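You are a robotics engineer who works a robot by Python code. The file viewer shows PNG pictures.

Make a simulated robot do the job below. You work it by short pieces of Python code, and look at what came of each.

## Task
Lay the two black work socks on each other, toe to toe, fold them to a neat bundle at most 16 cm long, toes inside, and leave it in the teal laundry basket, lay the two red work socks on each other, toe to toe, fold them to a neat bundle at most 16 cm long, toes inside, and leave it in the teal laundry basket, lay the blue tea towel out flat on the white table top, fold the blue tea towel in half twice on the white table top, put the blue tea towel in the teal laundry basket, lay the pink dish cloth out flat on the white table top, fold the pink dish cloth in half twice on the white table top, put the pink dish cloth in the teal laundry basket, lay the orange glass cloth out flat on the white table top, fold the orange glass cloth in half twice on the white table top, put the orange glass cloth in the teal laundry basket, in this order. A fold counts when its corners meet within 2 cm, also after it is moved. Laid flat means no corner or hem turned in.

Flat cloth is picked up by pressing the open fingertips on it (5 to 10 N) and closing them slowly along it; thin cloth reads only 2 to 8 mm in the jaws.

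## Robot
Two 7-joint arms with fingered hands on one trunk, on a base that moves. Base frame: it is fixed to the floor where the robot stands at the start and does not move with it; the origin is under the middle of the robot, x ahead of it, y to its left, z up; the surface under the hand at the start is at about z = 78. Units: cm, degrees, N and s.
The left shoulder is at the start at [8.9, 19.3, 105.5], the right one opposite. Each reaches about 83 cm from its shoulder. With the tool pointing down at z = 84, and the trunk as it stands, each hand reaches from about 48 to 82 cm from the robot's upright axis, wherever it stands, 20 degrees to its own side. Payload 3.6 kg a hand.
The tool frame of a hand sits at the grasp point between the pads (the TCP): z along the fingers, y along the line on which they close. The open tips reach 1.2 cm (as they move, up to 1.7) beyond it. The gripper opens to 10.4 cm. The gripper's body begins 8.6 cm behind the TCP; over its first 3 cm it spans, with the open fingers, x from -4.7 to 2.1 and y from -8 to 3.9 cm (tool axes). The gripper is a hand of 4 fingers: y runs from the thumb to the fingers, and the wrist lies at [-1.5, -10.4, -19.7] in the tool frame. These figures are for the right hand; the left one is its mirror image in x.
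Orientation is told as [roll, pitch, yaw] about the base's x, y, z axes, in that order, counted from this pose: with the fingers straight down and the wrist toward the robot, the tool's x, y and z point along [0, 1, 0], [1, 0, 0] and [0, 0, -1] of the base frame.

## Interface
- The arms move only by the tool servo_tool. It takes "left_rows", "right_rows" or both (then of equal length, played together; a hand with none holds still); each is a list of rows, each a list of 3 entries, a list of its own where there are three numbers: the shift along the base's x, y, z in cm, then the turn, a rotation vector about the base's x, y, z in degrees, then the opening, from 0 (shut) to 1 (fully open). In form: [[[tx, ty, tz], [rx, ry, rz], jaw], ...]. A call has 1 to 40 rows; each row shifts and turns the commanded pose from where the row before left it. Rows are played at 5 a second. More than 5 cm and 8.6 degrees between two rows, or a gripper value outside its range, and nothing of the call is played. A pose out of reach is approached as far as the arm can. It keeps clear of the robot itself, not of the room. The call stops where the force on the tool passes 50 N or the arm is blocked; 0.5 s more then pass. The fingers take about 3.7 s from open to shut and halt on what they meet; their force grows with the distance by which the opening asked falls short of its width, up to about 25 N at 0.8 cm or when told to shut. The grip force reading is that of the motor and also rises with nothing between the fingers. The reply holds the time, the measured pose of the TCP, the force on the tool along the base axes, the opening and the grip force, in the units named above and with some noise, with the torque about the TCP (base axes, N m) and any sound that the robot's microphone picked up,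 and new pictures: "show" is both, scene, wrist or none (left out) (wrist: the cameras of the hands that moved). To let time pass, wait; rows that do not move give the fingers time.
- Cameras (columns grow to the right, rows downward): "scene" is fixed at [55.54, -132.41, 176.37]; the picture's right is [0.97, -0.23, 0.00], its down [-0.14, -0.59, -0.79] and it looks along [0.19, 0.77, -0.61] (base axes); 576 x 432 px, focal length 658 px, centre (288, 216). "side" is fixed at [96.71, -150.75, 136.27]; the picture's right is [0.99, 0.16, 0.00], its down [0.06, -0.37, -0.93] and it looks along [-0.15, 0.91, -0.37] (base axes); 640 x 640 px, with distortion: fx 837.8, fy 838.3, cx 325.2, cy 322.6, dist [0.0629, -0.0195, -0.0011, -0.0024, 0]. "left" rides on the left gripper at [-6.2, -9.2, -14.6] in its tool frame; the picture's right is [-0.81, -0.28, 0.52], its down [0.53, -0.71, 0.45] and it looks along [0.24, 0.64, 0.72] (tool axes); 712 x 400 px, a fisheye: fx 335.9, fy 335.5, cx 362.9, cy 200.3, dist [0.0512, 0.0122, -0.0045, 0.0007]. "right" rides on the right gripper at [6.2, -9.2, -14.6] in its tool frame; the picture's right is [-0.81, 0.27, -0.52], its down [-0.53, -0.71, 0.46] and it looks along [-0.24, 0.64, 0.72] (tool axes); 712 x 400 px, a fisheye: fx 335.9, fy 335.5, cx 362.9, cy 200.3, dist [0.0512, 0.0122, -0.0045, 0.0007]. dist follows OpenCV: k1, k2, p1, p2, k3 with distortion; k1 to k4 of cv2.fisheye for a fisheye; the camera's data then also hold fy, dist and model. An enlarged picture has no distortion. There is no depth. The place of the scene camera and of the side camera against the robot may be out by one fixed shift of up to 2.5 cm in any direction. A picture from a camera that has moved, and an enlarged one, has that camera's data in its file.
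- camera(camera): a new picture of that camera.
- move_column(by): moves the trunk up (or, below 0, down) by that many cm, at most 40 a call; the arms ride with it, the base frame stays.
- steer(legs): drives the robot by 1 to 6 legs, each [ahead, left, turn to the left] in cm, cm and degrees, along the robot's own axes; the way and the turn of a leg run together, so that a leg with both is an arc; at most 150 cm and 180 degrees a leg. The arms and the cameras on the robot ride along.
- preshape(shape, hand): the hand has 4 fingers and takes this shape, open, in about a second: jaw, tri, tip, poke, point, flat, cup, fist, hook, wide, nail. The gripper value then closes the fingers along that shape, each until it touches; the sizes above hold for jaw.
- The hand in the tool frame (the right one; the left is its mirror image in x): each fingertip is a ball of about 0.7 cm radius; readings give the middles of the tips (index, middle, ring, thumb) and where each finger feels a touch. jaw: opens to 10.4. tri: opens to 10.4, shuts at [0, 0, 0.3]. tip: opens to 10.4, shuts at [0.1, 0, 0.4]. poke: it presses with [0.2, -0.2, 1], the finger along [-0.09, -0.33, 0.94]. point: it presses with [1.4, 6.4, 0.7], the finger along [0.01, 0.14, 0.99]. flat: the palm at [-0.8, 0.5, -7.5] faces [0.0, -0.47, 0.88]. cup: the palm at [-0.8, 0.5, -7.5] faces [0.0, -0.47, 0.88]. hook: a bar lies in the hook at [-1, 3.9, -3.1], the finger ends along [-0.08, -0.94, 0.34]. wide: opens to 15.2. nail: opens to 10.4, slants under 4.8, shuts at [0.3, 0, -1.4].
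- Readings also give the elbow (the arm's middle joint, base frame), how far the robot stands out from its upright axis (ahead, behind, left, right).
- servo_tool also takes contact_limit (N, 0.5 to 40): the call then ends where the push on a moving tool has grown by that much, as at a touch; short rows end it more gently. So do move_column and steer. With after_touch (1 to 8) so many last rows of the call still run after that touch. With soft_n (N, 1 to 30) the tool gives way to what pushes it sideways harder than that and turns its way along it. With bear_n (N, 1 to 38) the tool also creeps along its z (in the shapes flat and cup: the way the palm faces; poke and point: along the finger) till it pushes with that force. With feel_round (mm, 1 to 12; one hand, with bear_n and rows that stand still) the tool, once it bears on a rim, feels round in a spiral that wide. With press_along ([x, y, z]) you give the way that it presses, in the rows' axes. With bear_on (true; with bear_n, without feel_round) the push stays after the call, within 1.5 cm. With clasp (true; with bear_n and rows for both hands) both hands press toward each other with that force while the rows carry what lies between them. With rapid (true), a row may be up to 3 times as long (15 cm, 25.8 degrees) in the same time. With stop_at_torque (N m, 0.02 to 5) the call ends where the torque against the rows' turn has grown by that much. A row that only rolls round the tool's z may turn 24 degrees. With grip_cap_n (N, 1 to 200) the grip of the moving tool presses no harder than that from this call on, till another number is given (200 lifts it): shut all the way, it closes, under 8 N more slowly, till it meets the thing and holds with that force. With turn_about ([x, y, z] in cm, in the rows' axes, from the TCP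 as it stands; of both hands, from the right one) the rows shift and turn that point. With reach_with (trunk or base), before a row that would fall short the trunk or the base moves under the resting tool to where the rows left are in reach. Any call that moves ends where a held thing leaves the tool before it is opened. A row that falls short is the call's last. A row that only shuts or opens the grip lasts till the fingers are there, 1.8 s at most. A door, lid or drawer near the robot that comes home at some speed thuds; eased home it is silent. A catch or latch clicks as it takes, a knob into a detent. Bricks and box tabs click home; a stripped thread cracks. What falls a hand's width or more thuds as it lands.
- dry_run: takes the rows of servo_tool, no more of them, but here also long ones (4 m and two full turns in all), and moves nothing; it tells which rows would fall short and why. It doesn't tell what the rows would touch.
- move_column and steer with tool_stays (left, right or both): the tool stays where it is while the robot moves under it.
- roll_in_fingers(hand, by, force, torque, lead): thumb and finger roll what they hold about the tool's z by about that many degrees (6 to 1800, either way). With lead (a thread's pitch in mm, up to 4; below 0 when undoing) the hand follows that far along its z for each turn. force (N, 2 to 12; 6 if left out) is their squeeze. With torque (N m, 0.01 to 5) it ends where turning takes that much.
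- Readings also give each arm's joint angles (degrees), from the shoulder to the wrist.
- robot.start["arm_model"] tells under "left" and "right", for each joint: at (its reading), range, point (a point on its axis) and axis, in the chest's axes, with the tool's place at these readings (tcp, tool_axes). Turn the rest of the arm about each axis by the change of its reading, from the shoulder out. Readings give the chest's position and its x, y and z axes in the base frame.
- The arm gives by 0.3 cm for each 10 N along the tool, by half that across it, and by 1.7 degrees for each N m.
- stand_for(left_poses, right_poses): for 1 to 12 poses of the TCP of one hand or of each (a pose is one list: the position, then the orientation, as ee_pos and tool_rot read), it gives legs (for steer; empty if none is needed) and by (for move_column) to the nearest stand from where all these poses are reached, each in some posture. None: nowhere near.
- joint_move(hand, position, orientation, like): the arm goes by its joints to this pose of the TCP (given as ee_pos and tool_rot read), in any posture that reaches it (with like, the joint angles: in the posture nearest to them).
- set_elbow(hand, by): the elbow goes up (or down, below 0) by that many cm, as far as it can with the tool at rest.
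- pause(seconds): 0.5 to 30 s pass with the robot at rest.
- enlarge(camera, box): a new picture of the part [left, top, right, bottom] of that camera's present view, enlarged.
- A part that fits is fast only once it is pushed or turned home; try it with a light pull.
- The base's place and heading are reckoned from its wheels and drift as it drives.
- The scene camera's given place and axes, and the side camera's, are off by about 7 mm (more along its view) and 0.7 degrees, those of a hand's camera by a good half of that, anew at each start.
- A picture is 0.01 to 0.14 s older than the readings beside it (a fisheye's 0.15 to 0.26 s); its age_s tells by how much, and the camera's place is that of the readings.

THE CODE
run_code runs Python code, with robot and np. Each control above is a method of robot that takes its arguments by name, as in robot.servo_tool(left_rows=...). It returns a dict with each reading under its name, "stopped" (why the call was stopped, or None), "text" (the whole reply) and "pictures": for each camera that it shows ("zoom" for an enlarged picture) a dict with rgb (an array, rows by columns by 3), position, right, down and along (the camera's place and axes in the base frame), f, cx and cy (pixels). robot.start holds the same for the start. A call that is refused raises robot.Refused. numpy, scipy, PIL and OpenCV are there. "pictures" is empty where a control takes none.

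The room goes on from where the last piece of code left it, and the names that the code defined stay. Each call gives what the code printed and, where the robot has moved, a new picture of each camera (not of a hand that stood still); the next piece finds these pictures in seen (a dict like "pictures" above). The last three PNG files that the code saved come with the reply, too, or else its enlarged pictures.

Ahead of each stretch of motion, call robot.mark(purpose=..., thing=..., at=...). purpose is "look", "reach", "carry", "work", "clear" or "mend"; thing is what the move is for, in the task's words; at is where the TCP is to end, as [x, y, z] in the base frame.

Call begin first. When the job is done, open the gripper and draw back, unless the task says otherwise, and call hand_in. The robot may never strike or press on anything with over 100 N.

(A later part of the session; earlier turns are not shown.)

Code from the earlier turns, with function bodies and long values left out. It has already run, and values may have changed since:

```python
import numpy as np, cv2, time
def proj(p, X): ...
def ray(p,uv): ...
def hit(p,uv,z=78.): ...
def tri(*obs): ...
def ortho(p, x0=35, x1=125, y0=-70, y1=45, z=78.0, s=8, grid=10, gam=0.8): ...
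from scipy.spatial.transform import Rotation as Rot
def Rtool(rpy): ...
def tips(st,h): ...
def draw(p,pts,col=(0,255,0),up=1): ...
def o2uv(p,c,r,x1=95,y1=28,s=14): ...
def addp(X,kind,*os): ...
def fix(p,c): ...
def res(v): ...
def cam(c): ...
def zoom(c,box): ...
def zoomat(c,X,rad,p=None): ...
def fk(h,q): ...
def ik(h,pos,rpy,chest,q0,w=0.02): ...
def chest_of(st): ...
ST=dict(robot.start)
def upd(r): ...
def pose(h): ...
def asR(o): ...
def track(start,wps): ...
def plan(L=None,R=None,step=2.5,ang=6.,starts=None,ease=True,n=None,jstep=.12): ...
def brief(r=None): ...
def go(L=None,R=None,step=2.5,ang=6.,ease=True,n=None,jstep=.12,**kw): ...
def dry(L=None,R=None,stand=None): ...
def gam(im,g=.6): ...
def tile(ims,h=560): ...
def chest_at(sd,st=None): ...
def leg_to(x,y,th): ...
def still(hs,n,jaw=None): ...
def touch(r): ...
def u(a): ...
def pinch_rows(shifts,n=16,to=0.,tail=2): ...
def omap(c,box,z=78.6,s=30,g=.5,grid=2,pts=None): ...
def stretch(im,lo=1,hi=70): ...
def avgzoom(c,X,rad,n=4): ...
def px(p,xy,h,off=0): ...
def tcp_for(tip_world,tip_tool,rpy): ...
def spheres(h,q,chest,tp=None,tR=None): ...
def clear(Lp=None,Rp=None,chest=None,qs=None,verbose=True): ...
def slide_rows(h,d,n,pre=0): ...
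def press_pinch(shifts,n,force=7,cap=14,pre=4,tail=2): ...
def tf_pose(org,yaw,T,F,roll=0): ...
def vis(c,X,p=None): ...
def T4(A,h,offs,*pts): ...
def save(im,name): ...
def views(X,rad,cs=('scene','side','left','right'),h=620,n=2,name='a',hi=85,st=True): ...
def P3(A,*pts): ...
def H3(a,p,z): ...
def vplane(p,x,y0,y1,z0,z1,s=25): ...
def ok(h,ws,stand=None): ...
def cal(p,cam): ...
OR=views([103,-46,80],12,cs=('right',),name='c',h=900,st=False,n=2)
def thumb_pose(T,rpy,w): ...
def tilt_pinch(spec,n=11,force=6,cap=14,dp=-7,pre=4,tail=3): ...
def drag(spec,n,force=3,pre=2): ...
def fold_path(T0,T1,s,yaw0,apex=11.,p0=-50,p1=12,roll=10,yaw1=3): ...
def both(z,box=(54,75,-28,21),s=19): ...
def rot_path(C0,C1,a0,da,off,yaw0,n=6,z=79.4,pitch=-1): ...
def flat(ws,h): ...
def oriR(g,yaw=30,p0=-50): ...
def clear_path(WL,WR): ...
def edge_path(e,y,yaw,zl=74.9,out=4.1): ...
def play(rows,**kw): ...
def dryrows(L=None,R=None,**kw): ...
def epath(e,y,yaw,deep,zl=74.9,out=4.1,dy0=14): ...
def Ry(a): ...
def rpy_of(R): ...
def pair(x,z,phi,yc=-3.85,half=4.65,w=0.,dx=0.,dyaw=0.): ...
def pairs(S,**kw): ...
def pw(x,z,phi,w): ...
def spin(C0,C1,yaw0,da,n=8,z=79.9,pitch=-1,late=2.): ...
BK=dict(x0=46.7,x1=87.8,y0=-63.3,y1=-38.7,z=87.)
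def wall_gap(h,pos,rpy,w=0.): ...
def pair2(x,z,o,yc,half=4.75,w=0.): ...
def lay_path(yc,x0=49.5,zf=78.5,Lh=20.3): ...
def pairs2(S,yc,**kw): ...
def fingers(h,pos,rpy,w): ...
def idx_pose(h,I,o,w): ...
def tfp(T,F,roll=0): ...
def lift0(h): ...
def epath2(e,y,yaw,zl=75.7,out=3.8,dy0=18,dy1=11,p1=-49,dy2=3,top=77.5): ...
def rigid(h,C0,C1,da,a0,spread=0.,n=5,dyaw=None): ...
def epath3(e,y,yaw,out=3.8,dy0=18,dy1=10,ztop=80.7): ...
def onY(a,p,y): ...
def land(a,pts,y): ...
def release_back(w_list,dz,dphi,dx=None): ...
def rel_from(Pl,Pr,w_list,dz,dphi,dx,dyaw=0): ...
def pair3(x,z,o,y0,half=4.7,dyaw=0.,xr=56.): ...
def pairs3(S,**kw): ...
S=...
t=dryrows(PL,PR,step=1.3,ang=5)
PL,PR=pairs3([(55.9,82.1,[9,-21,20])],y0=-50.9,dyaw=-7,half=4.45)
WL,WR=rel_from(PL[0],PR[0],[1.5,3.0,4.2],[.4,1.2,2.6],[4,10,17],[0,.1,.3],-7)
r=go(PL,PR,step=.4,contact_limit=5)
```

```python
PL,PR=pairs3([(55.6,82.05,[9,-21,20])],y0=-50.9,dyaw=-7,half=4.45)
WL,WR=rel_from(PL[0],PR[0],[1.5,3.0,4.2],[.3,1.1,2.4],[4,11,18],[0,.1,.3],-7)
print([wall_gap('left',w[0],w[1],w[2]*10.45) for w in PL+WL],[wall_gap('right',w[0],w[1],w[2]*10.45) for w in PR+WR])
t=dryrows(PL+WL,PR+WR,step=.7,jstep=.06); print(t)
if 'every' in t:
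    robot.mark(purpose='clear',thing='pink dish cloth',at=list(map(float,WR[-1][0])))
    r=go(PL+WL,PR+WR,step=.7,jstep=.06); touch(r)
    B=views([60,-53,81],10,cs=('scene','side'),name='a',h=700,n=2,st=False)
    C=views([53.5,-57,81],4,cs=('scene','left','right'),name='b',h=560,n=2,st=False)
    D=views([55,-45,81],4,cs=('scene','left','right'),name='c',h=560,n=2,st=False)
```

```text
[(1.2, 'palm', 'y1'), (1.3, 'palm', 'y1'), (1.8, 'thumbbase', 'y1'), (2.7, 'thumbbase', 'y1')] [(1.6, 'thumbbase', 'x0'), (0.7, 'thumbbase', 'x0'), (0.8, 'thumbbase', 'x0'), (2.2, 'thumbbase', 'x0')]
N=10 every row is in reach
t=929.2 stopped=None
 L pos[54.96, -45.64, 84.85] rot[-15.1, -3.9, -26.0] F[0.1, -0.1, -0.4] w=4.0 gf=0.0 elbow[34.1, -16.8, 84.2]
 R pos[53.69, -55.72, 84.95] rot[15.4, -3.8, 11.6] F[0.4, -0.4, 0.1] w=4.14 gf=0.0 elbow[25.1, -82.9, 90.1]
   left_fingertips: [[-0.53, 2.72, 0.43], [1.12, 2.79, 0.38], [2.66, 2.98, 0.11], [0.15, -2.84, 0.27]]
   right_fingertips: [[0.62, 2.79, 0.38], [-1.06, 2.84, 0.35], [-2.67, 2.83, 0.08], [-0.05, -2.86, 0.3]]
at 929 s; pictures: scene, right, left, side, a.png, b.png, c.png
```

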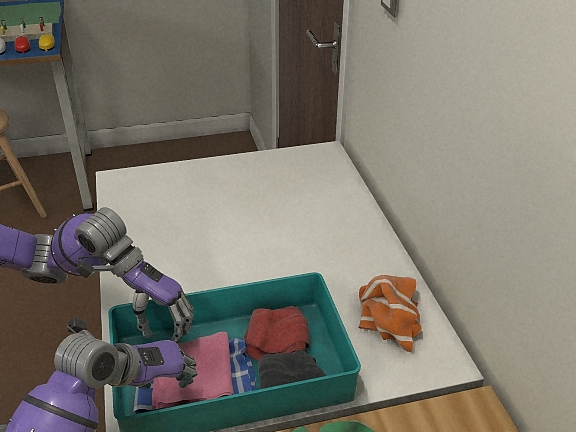

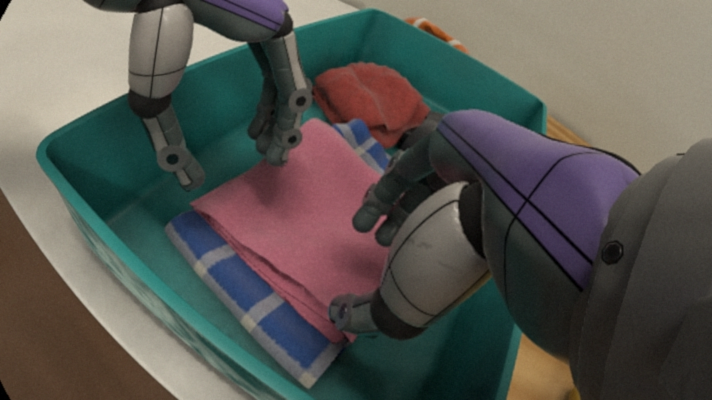

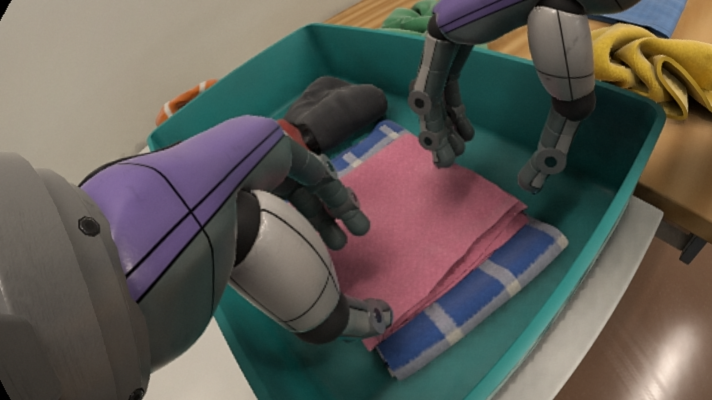

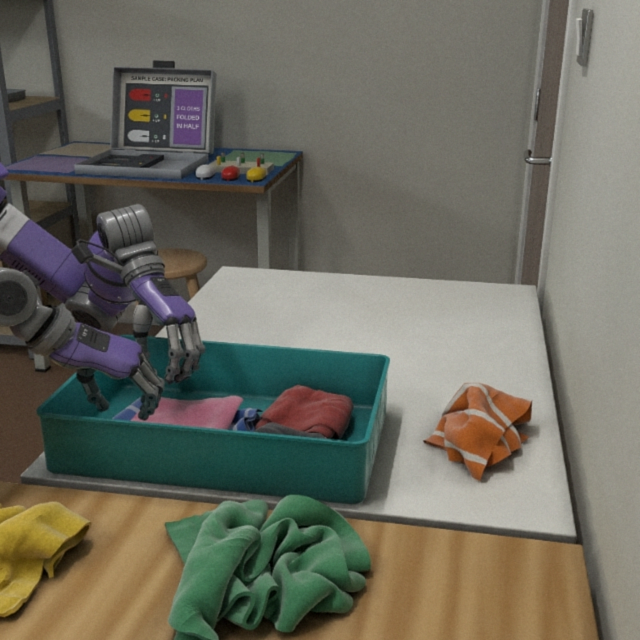

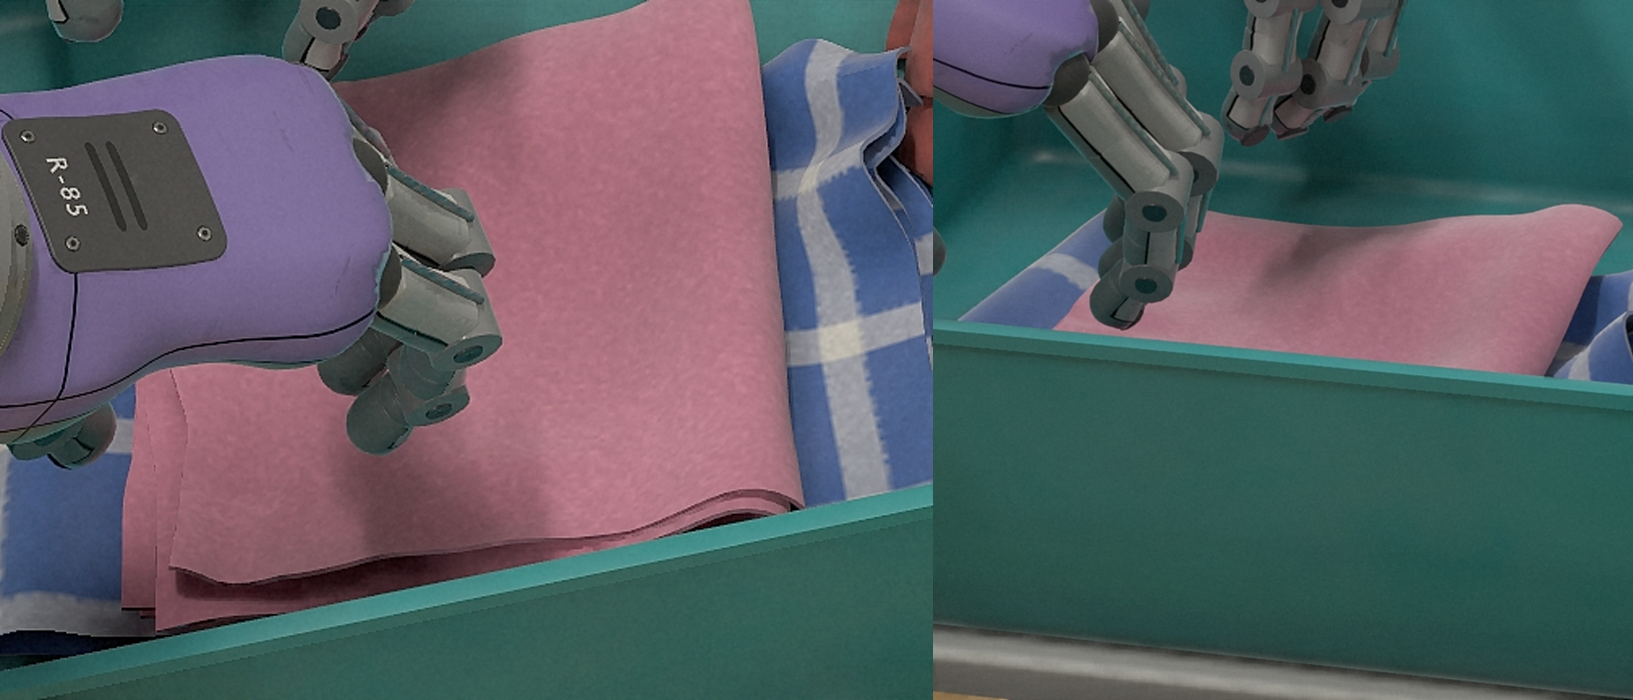

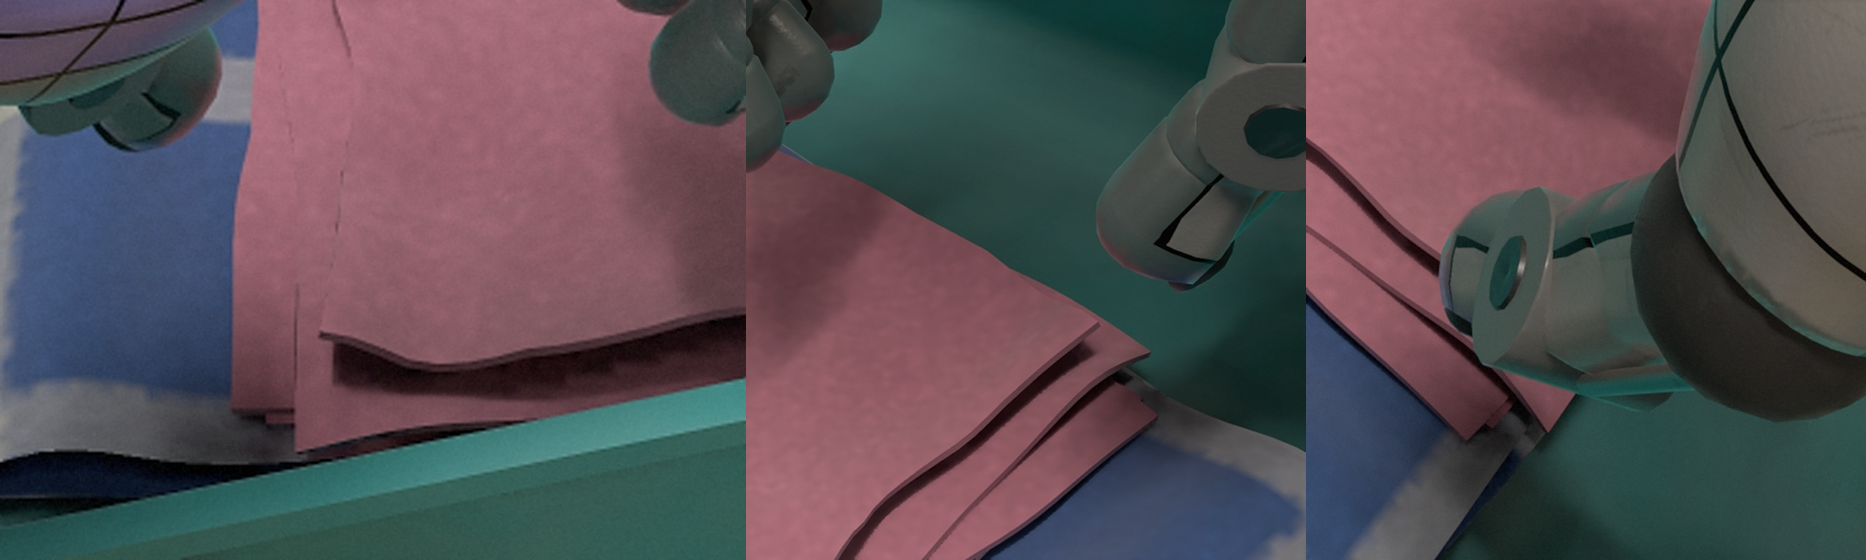

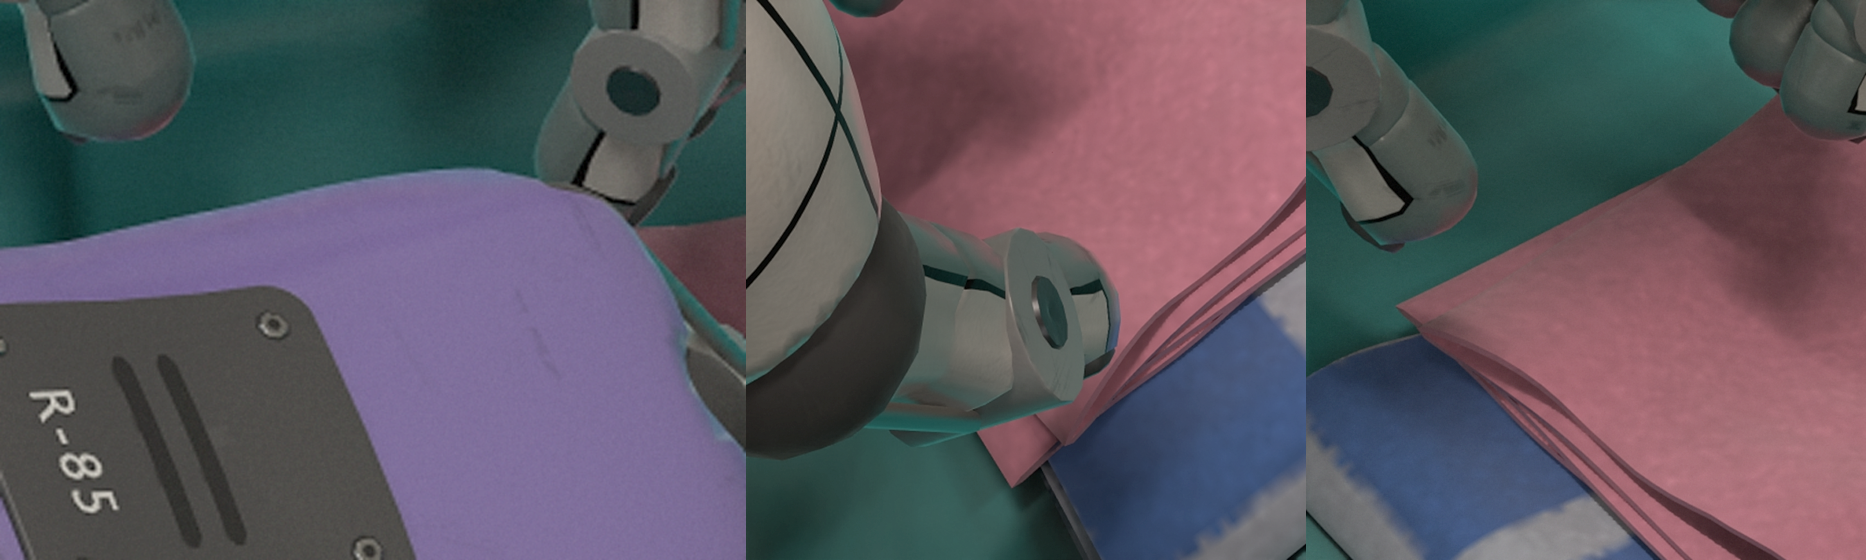

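```python
for n,p in (('L4',((321,335),(1098,324),None)),('L3',((296,452),(1150,355),(1547,432))),('L2',((232,411),(1156,415),(1468,441))),('L1',((265,422),None,(1494,428)))): print(n,P3(C,*p))
print(P3(C,None,(1150,355),(1547,432)),P3(C,None,(1156,415),(1468,441)))
print(P3(D,None,(1013,486),(1398,305)),P3(D,None,(1066,443),(1421,333)))
O=views([102.5,-46,81],12,cs=('scene','side'),name='a',h=800,n=4,st=False)
save(np.hstack([omap('scene',(90,116,-62,-30),z=78.4,s=28,g=.8,grid=5),omap('side',(90,116,-62,-30),z=78.4,s=28,g=.8,grid=5)]),'b')
```

```text
L4 (array([ 52.49, -57.17,  80.17]), [0.31, 0.31])
L3 (array([ 51.91, -57.77,  78.97]), [0.38, 0.27, 0.18])
L2 (array([ 51.26, -56.9 ,  78.84]), [0.36, 0.25, 0.2])
L1 (array([ 51.77, -56.95,  78.5 ]), [0.23, 0.23])
(array([ 51.56, -57.64,  79.39]), [0.01, 0.01]) (array([ 50.93, -56.77,  79.3 ]), [0.02, 0.02])
(array([ 53.01, -42.81,  79.93]), [0.0, 0.0]) (array([ 52.66, -43.68,  80.36]), [0.03, 0.03])
at 929 s; pictures: a.png, b.png
```

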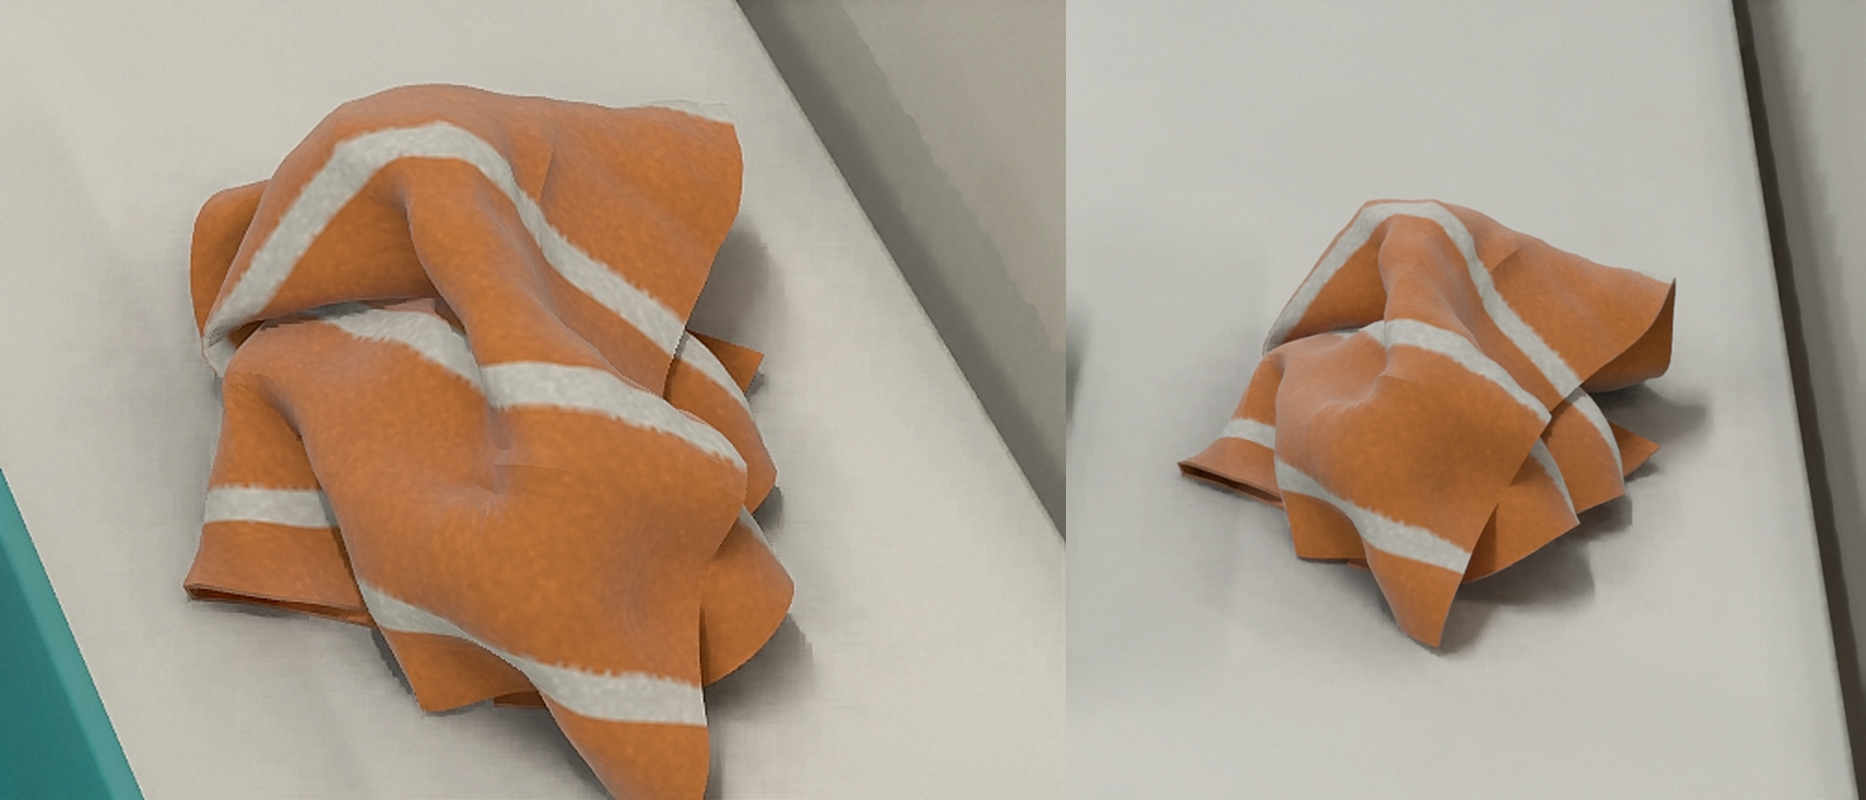

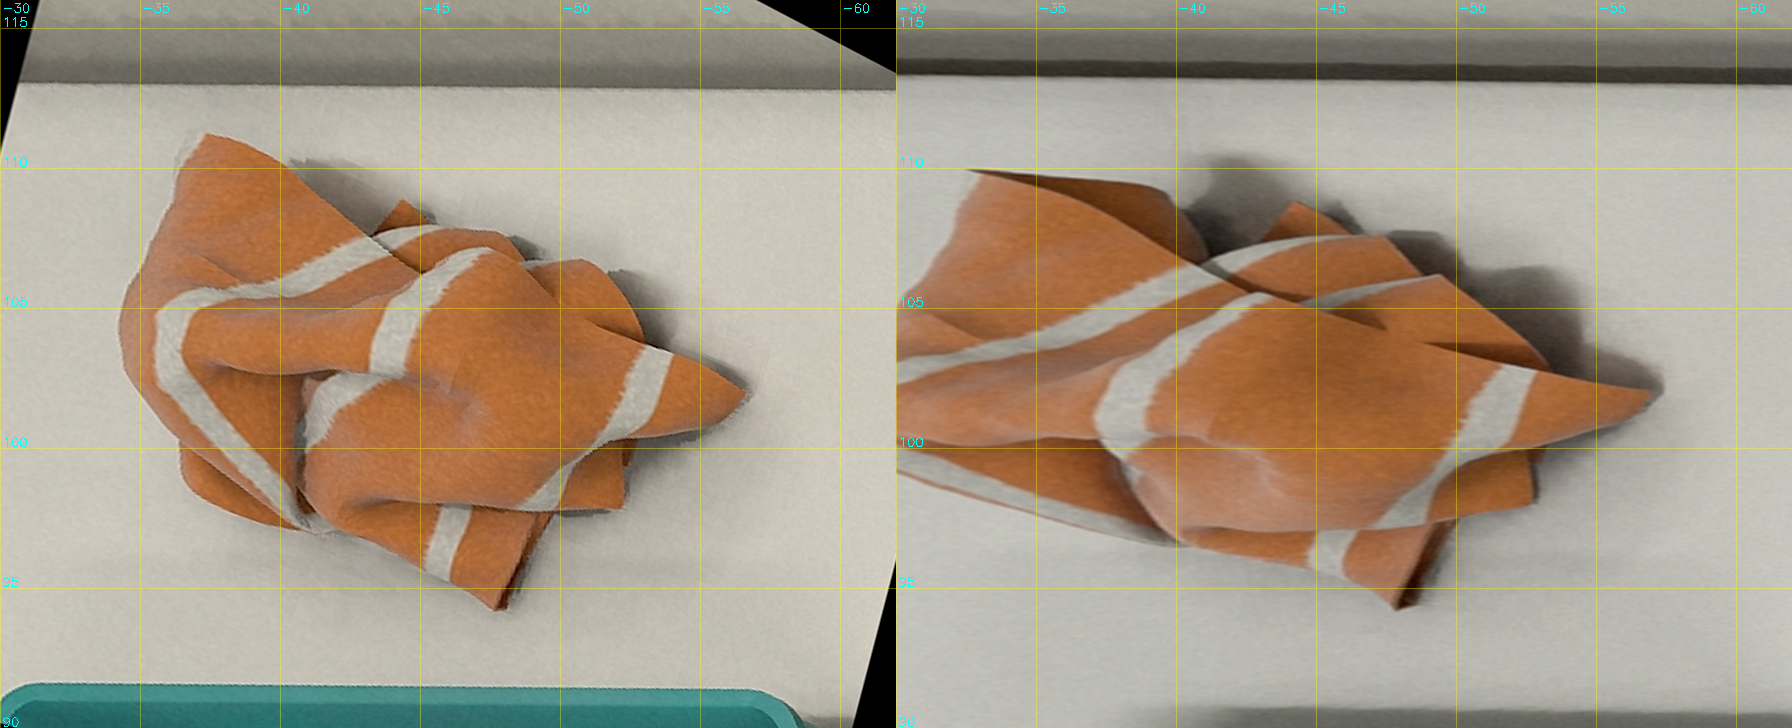

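```python
print([ (k,v) for k,v in ST.items() if 'stand' in k or 'out' in k or 'chest' in k])
def to_now(P,stand):
    """pose wanted at stand -> pose to take at the present stand"""
    bx,by,bh=ST['robot x, y, heading']; Rz=Rot.from_euler('z',bh-stand[2],degrees=True).as_matrix()
    return (Rz@(np.array(P[0],float)-[stand[0],stand[1],0])+[bx,by,0],[P[1][0],P[1][1],P[1][2]+bh-stand[2]])+tuple(P[2:])
stand=(25.5,-43,0)
TLp=to_now(((98,-29,94),[0,-12,-30],.6),stand); TRp=to_now(((97,-56,94),[0,-8,8],.6),stand); print(TLp,TRp)
WL=[((56,-44.5,91),[-12,-3,-26],.45),((63,-41,95.5),[-5,-7,-31],.55),TLp]; WR=[((55,-56.5,91),[12,-3,10],.45),((62,-60,95.5),[5,-6,5],.55),TRp]
print(dryrows(WL,WR,step=3,ang=6)); clear_path(WL,WR)
print(dry([((105.5,-36.5,79.5),[0,-18,-50])],[((101.8,-54.5,79.5),[0,-5,0])],stand=stand).split('\n')[0])
print(robot.stand_for(left_poses=[[105.5,-36.5,79.5,0,-15,-50]],right_poses=[[101.8,-54.5,79.5,0,-3,0]])['text'])
```

```text
[('stands out', [61.0, 29.0, 35.0, 46.0]), ('chest position', [8.52, -42.45, 106.79]), ('chest axes', [[0.8142, -0.0907, -0.5735], [0.1107, 0.9939, 0.0], [0.57, -0.0635, 0.8192]]), ("left joints allow a turn about the tool's z of", [200.0, -40.0]), ("right joints allow a turn about the tool's z of", [130.0, -200.0]), ('right hand out of reach, approached as far as the arm can', 'row 16 (row 16: joint 4 at its end (1 is at the shoulder); short by 0.7 cm and 2.0 degrees)'), ('left hand out of reach, approached as far as the arm can', 'row 17 (row 17: the arm is stretched; short by 0.0 cm and 0.0 degrees)')]
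(array([ 74.87826241, -36.49423935,  94.        ]), [0, -12, -36.7], 0.6) (array([ 70.73498186, -63.19317615,  94.        ]), [0, -8, 1.2999999999999998], 0.6)
N=11 every row is in reach
(5.8, 'fingers', 'fingers') (10.7, 'cam', 'cam') (18.0, 'cam', 'cam') 
left hand would fall short: row 1 (row 1: the arm is stretched; short by 2.7 cm and 3.0 degrees; the last pose is in reach with the trunk moved by -10.0 cm; with reach_with the robot looks for a place from which the rows are in reach)
legs: [[30.0, 7.5, 0.0]]
by: -10.0
at 929 s; pictures: scene, side
```

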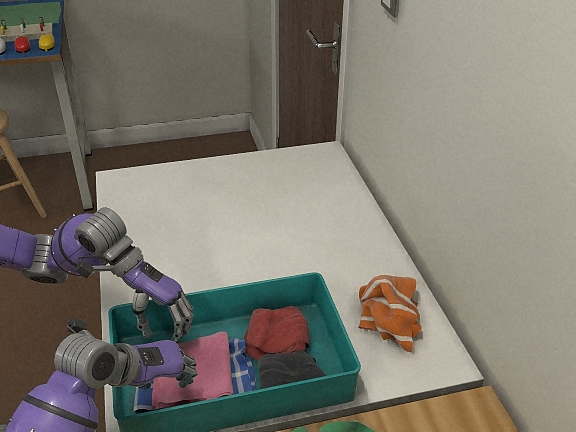

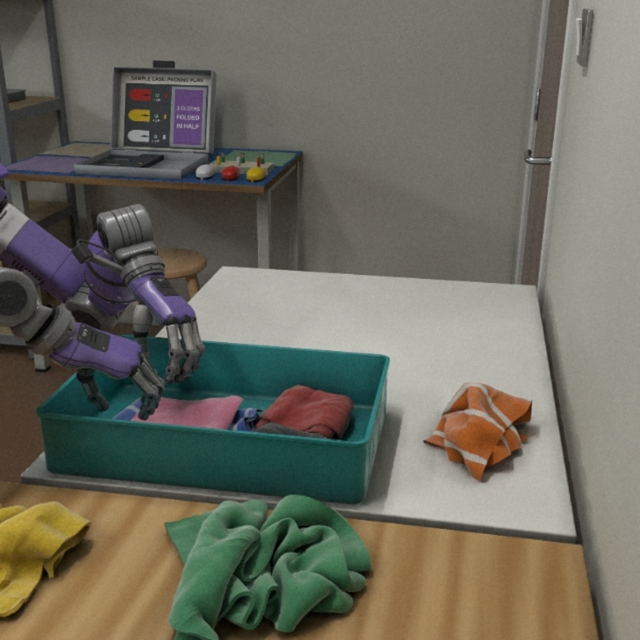

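```python
robot.mark(purpose='reach',thing='orange glass cloth',at=[97,-56,94])
r=go(WL,WR,step=3,ang=6); clear()
O=views([103,-44,81],13,cs=('left','right'),name='a',h=800,n=3,st=False)
save(np.hstack([ortho(cam(c),44,90,-68,-34,z=81,s=20,grid=5) for c in ('scene','left')]),'b')
```

```text
t=931.9 stopped=None
 L pos[74.87, -36.54, 94.05] rot[-0.1, -12.0, -36.5] F[-0.4, 0.2, -0.3] w=6.19 gf=0.0 elbow[41.5, -17.4, 96.0]
 R pos[70.8, -63.17, 93.93] rot[0.0, -8.2, 1.3] F[-0.1, -0.4, 0.8] w=6.08 gf=0.1 elbow[34.7, -76.8, 98.9]
gap (17.1, 'cam', 'cam') lowest (89.0, 'left', 'elbow') err 0 0
at 932 s; pictures: scene, right, left, side, a.png, b.png
```

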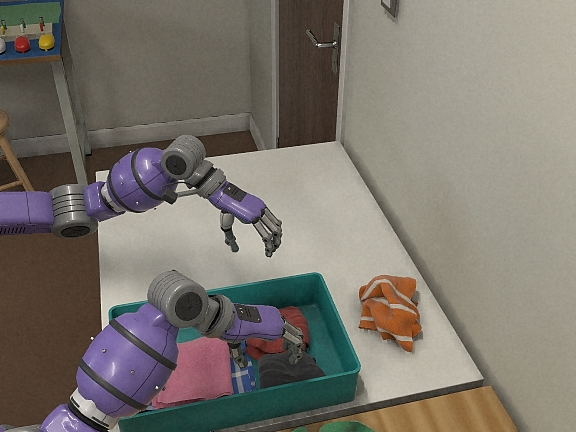

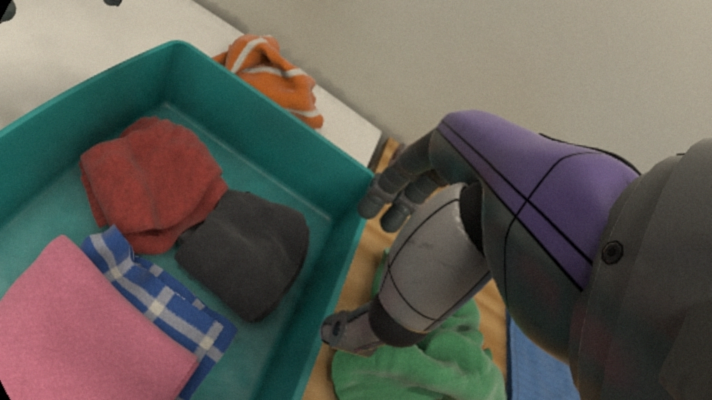

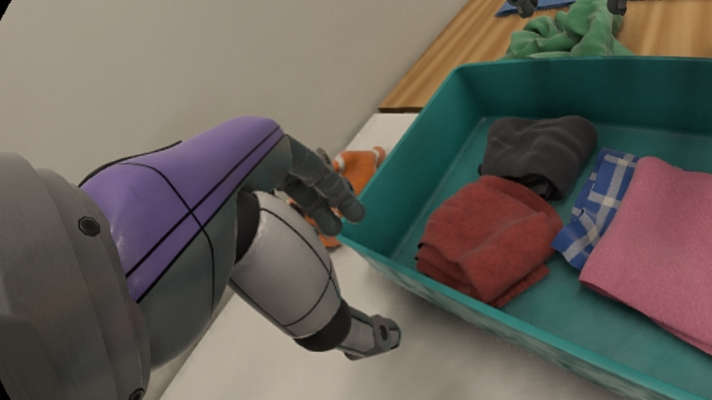

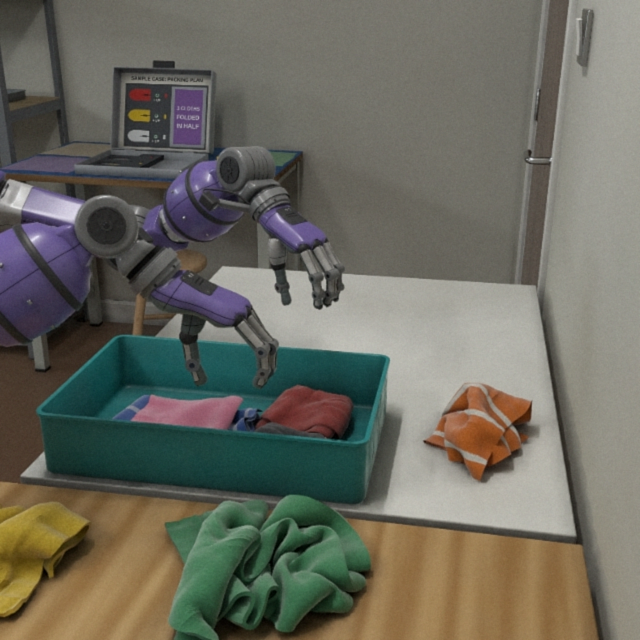

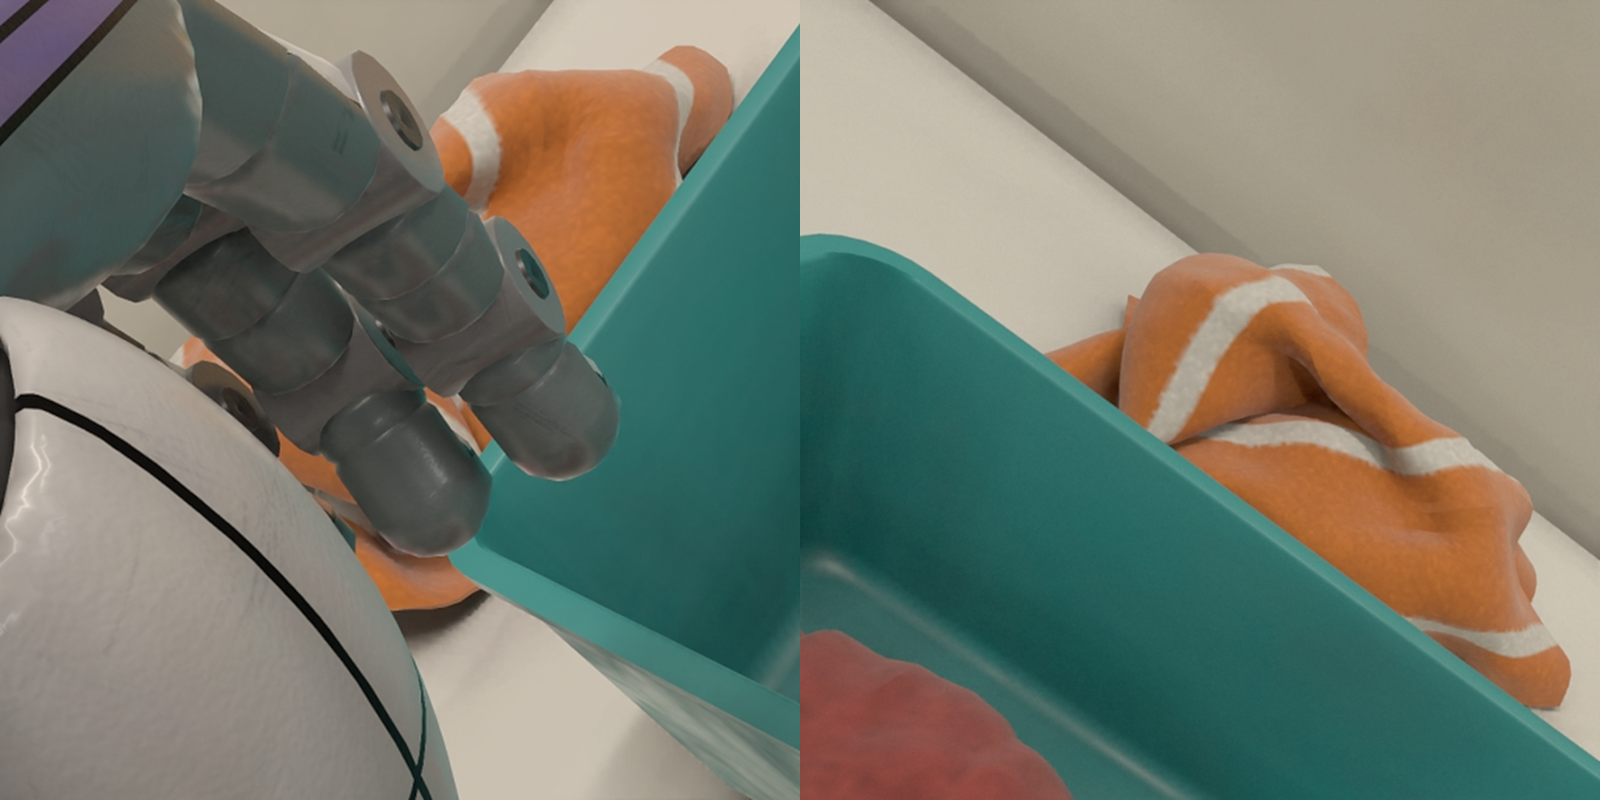

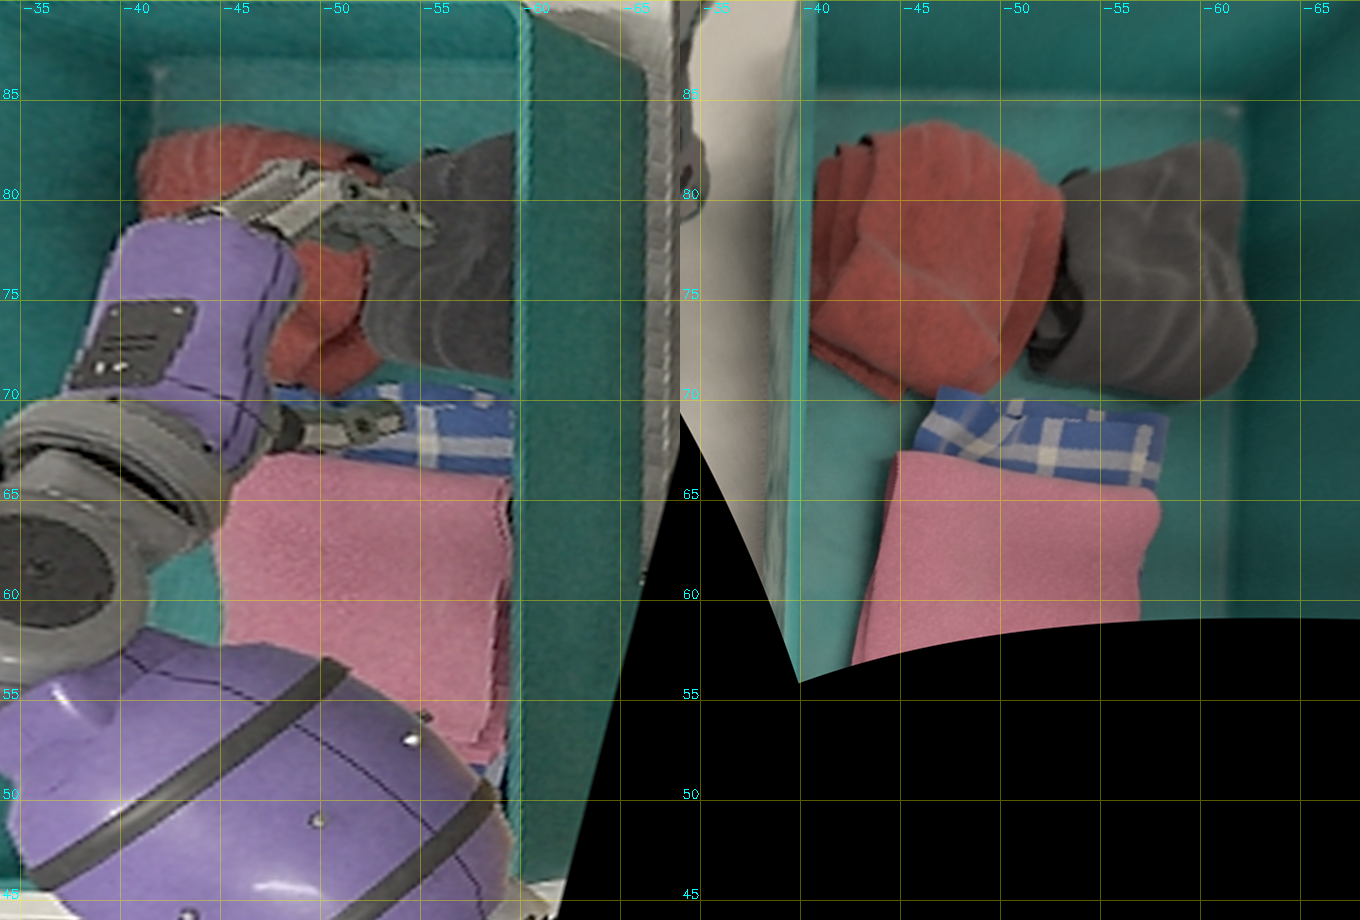

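```python
print(robot.start['text'][:2500] if 'text' in robot.start else robot.start.keys())
import glob; print(sorted(glob.glob('*.png'))[:60])
pics=[k for k,v in globals().items() if isinstance(v,dict) and 'rgb' in v]; print(pics)
lists=[k for k,v in globals().items() if isinstance(v,(list,dict)) and len(v)>0 and isinstance((v[0] if isinstance(v,list) else next(iter(v.values()))),dict)]; print(lists)
save(tile([gam(robot.start['pictures'][c]['rgb'],.6) for c in robot.start['pictures']],480),'a')
```

```text
time_s: 0.0
left_ee_pos: [53.2, 9.94, 104.52]
left_tool_rot: [0.0, 0.0, 0.0]
left_ft_force: [0.0, 0.0, 0.0]
left_ft_torque: [0.0, 0.0, 0.0]
left_grip_width: 10.37
left_finger_force: 0.1
left_shape: jaw
left_fingertips: [[-0.65, 5.79, 0.26], [1.11, 5.95, 0.43], [2.77, 6.01, -0.12], [-0.02, -5.9, 0.21]]
left_joint angles: [141.8, 39.2, -74.8, 109.5, 76.0, -97.1, 67.3]
left_elbow: [33.6, 36.8, 113.8]
right_ee_pos: [42.72, -32.39, 111.74]
right_tool_rot: [-0.2, 0.0, 0.2]
right_ft_force: [0.0, 0.0, 0.0]
right_ft_torque: [0.0, 0.0, 0.0]
right_grip_width: 10.37
right_finger_force: 0.1
right_shape: jaw
right_fingertips: [[0.61, 5.81, 0.26], [-1.1, 5.9, 0.4], [-2.8, 5.87, -0.07], [0.06, -5.9, 0.17]]
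right_joint angles: [46.1, 116.3, 23.9, 113.5, 110.1, -76.9, 32.2]
right_elbow: [8.7, -46.7, 120.6]
trunk travel left (down, up): [-28.4, 25.2]
robot x, y, heading: [0.17, 0.08, 0.2]
stands out: [61.0, 29.0, 44.0, 54.0]
chest position: [7.3, 0.0, 106.69]
chest axes: [[0.8187, 0.0, -0.5743], [0.0, 1.0, 0.0], [0.5743, 0.0, 0.8187]]
['a.png', 'a.png.png', 'b.png', 'b.png.png', 'blue.png', 'c.png', 'c.png.png', 'o_left.png', 'o_right.png', 'o_scene.png', 'orange.png', 'pink.png']
['Zd', 'zz', 'sd']
['seen', 'Z', 'B', 'AM', 'A', 'Tt', 'B_', 'C', 'am', 'PK', 'OR', 'D', 'A2', 'O']
at 932 s; pictures: a.png
```

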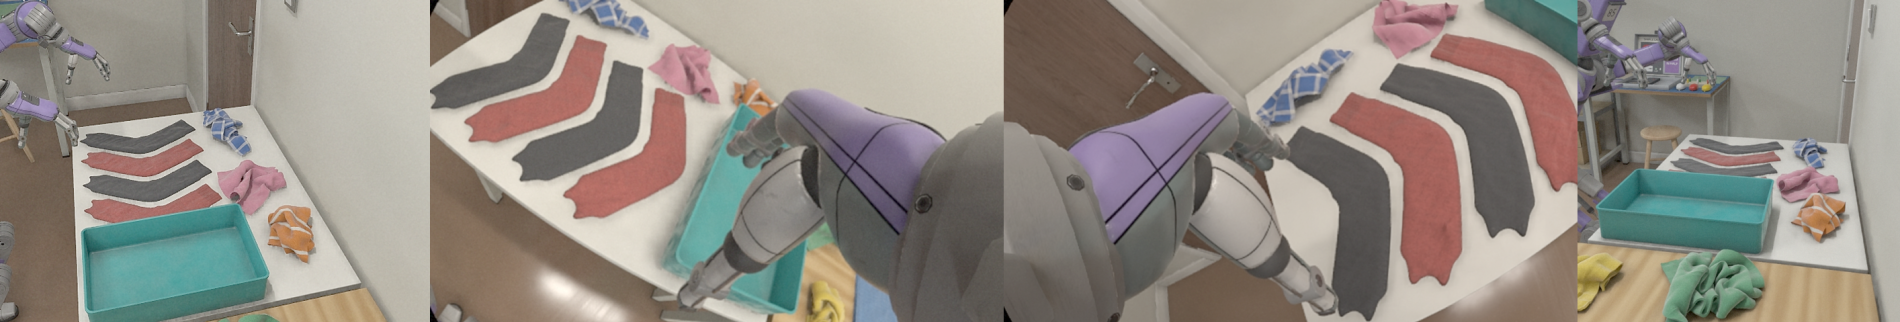

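```python
try:
    ims=[gam(a['rgb'],.8) for a in (OR if isinstance(OR,list) else OR.values())]; save(tile(ims,600),'a'); print([np.round(a['position'],1) for a in (OR if isinstance(OR,list) else OR.values())])
except Exception as e: print(e)
P=robot.start['pictures']
save(np.hstack([ortho(cal(P['scene'],'scene'),-20,70,-70,110,z=z,s=5,grid=10,gam=.55) for z in (5,)]),'b')
save(tile([gam(P['left']['rgb'],.55),gam(P['right']['rgb'],.55)],530),'c')
```

```text
[array([ 81. , -36.1, 110.5])]
at 932 s; pictures: a.png, b.png, c.png
```

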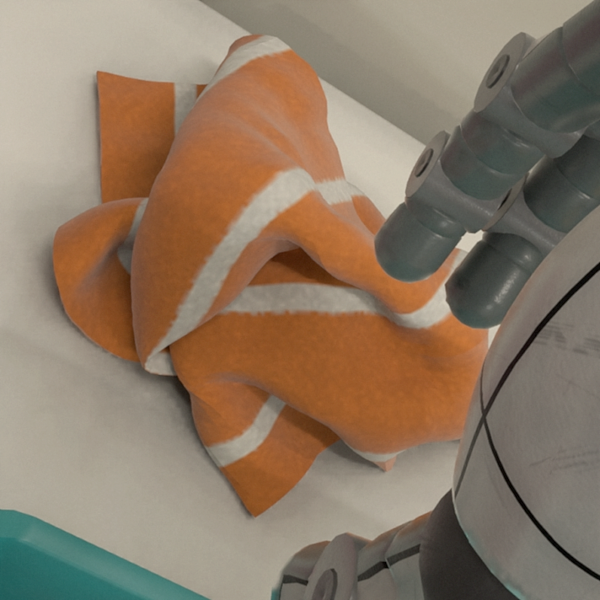

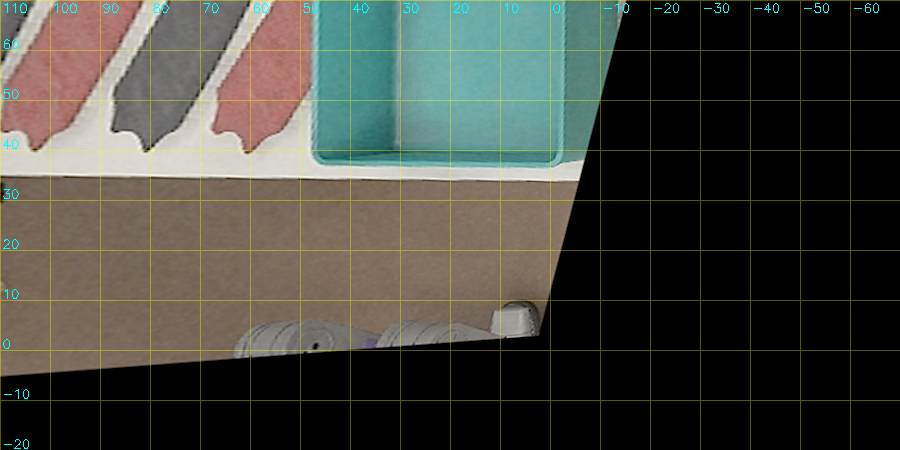

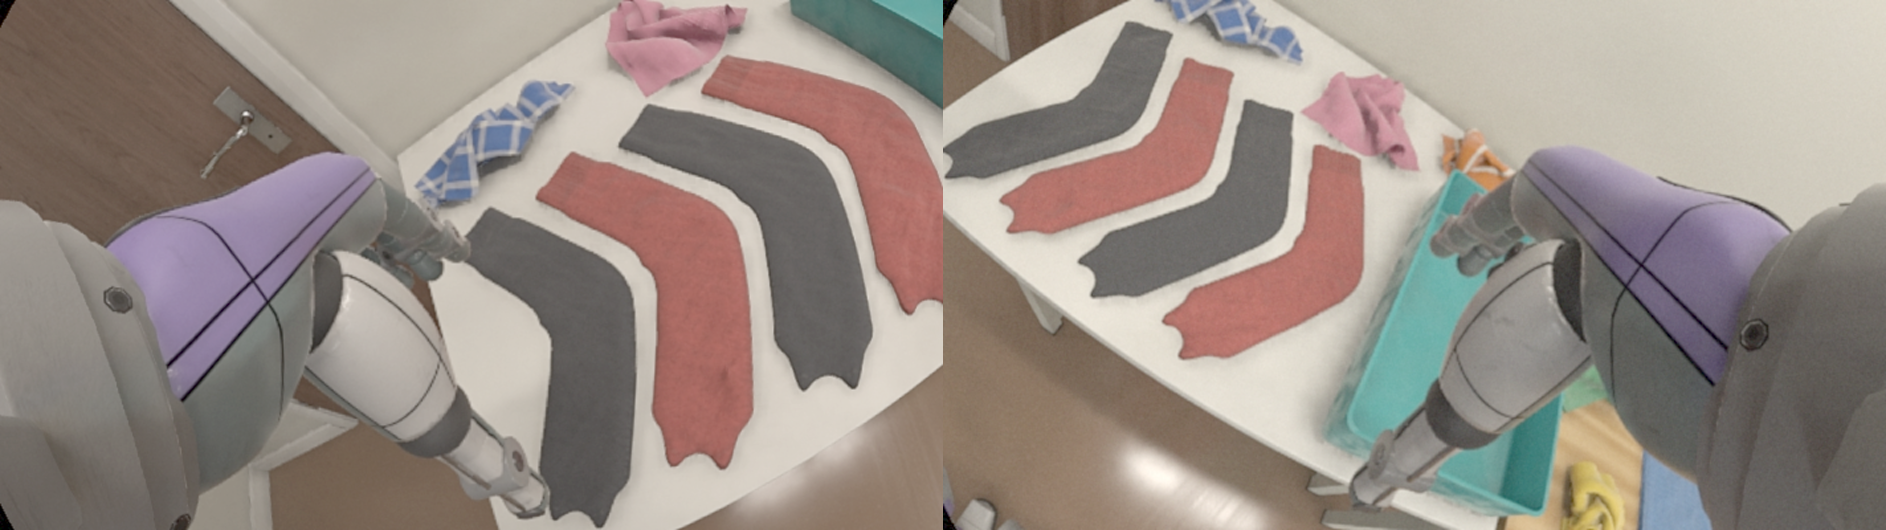

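```python
lg=leg_to(25,-43,0); print(lg); r=upd(robot.steer(legs=[lg])); brief(); print(ST['robot x, y, heading'],r['stopped'])
O=views([102.5,-46,81],13,cs=('left','right'),name='a',h=850,n=3,st=False)
Q=views([101.8,-54,79.5],5.5,cs=('scene','side','right'),name='b',h=600,n=3,st=False)
save(np.hstack([ortho(cam(c),84,116,-68,-28,z=78.2,s=22,grid=5) for c in ('left','right')]),'c')
```

```text
[23.79, 0.33, 6.7]
t=933.9 stopped=None
 L pos[97.18, -28.77, 93.96] rot[0.0, -12.1, -29.6] F[0.2, 0.2, -0.3] w=6.19 gf=0.1 elbow[61.7, -13.7, 95.9]
 R pos[96.31, -55.7, 93.89] rot[0.0, -8.1, 8.1] F[0.1, -0.3, 0.5] w=6.08 gf=0.1 elbow[62.1, -73.5, 98.9]
[24.57, -42.59, 0.5] None
at 934 s; pictures: scene, right, left, side, a.png, b.png, c.png
```

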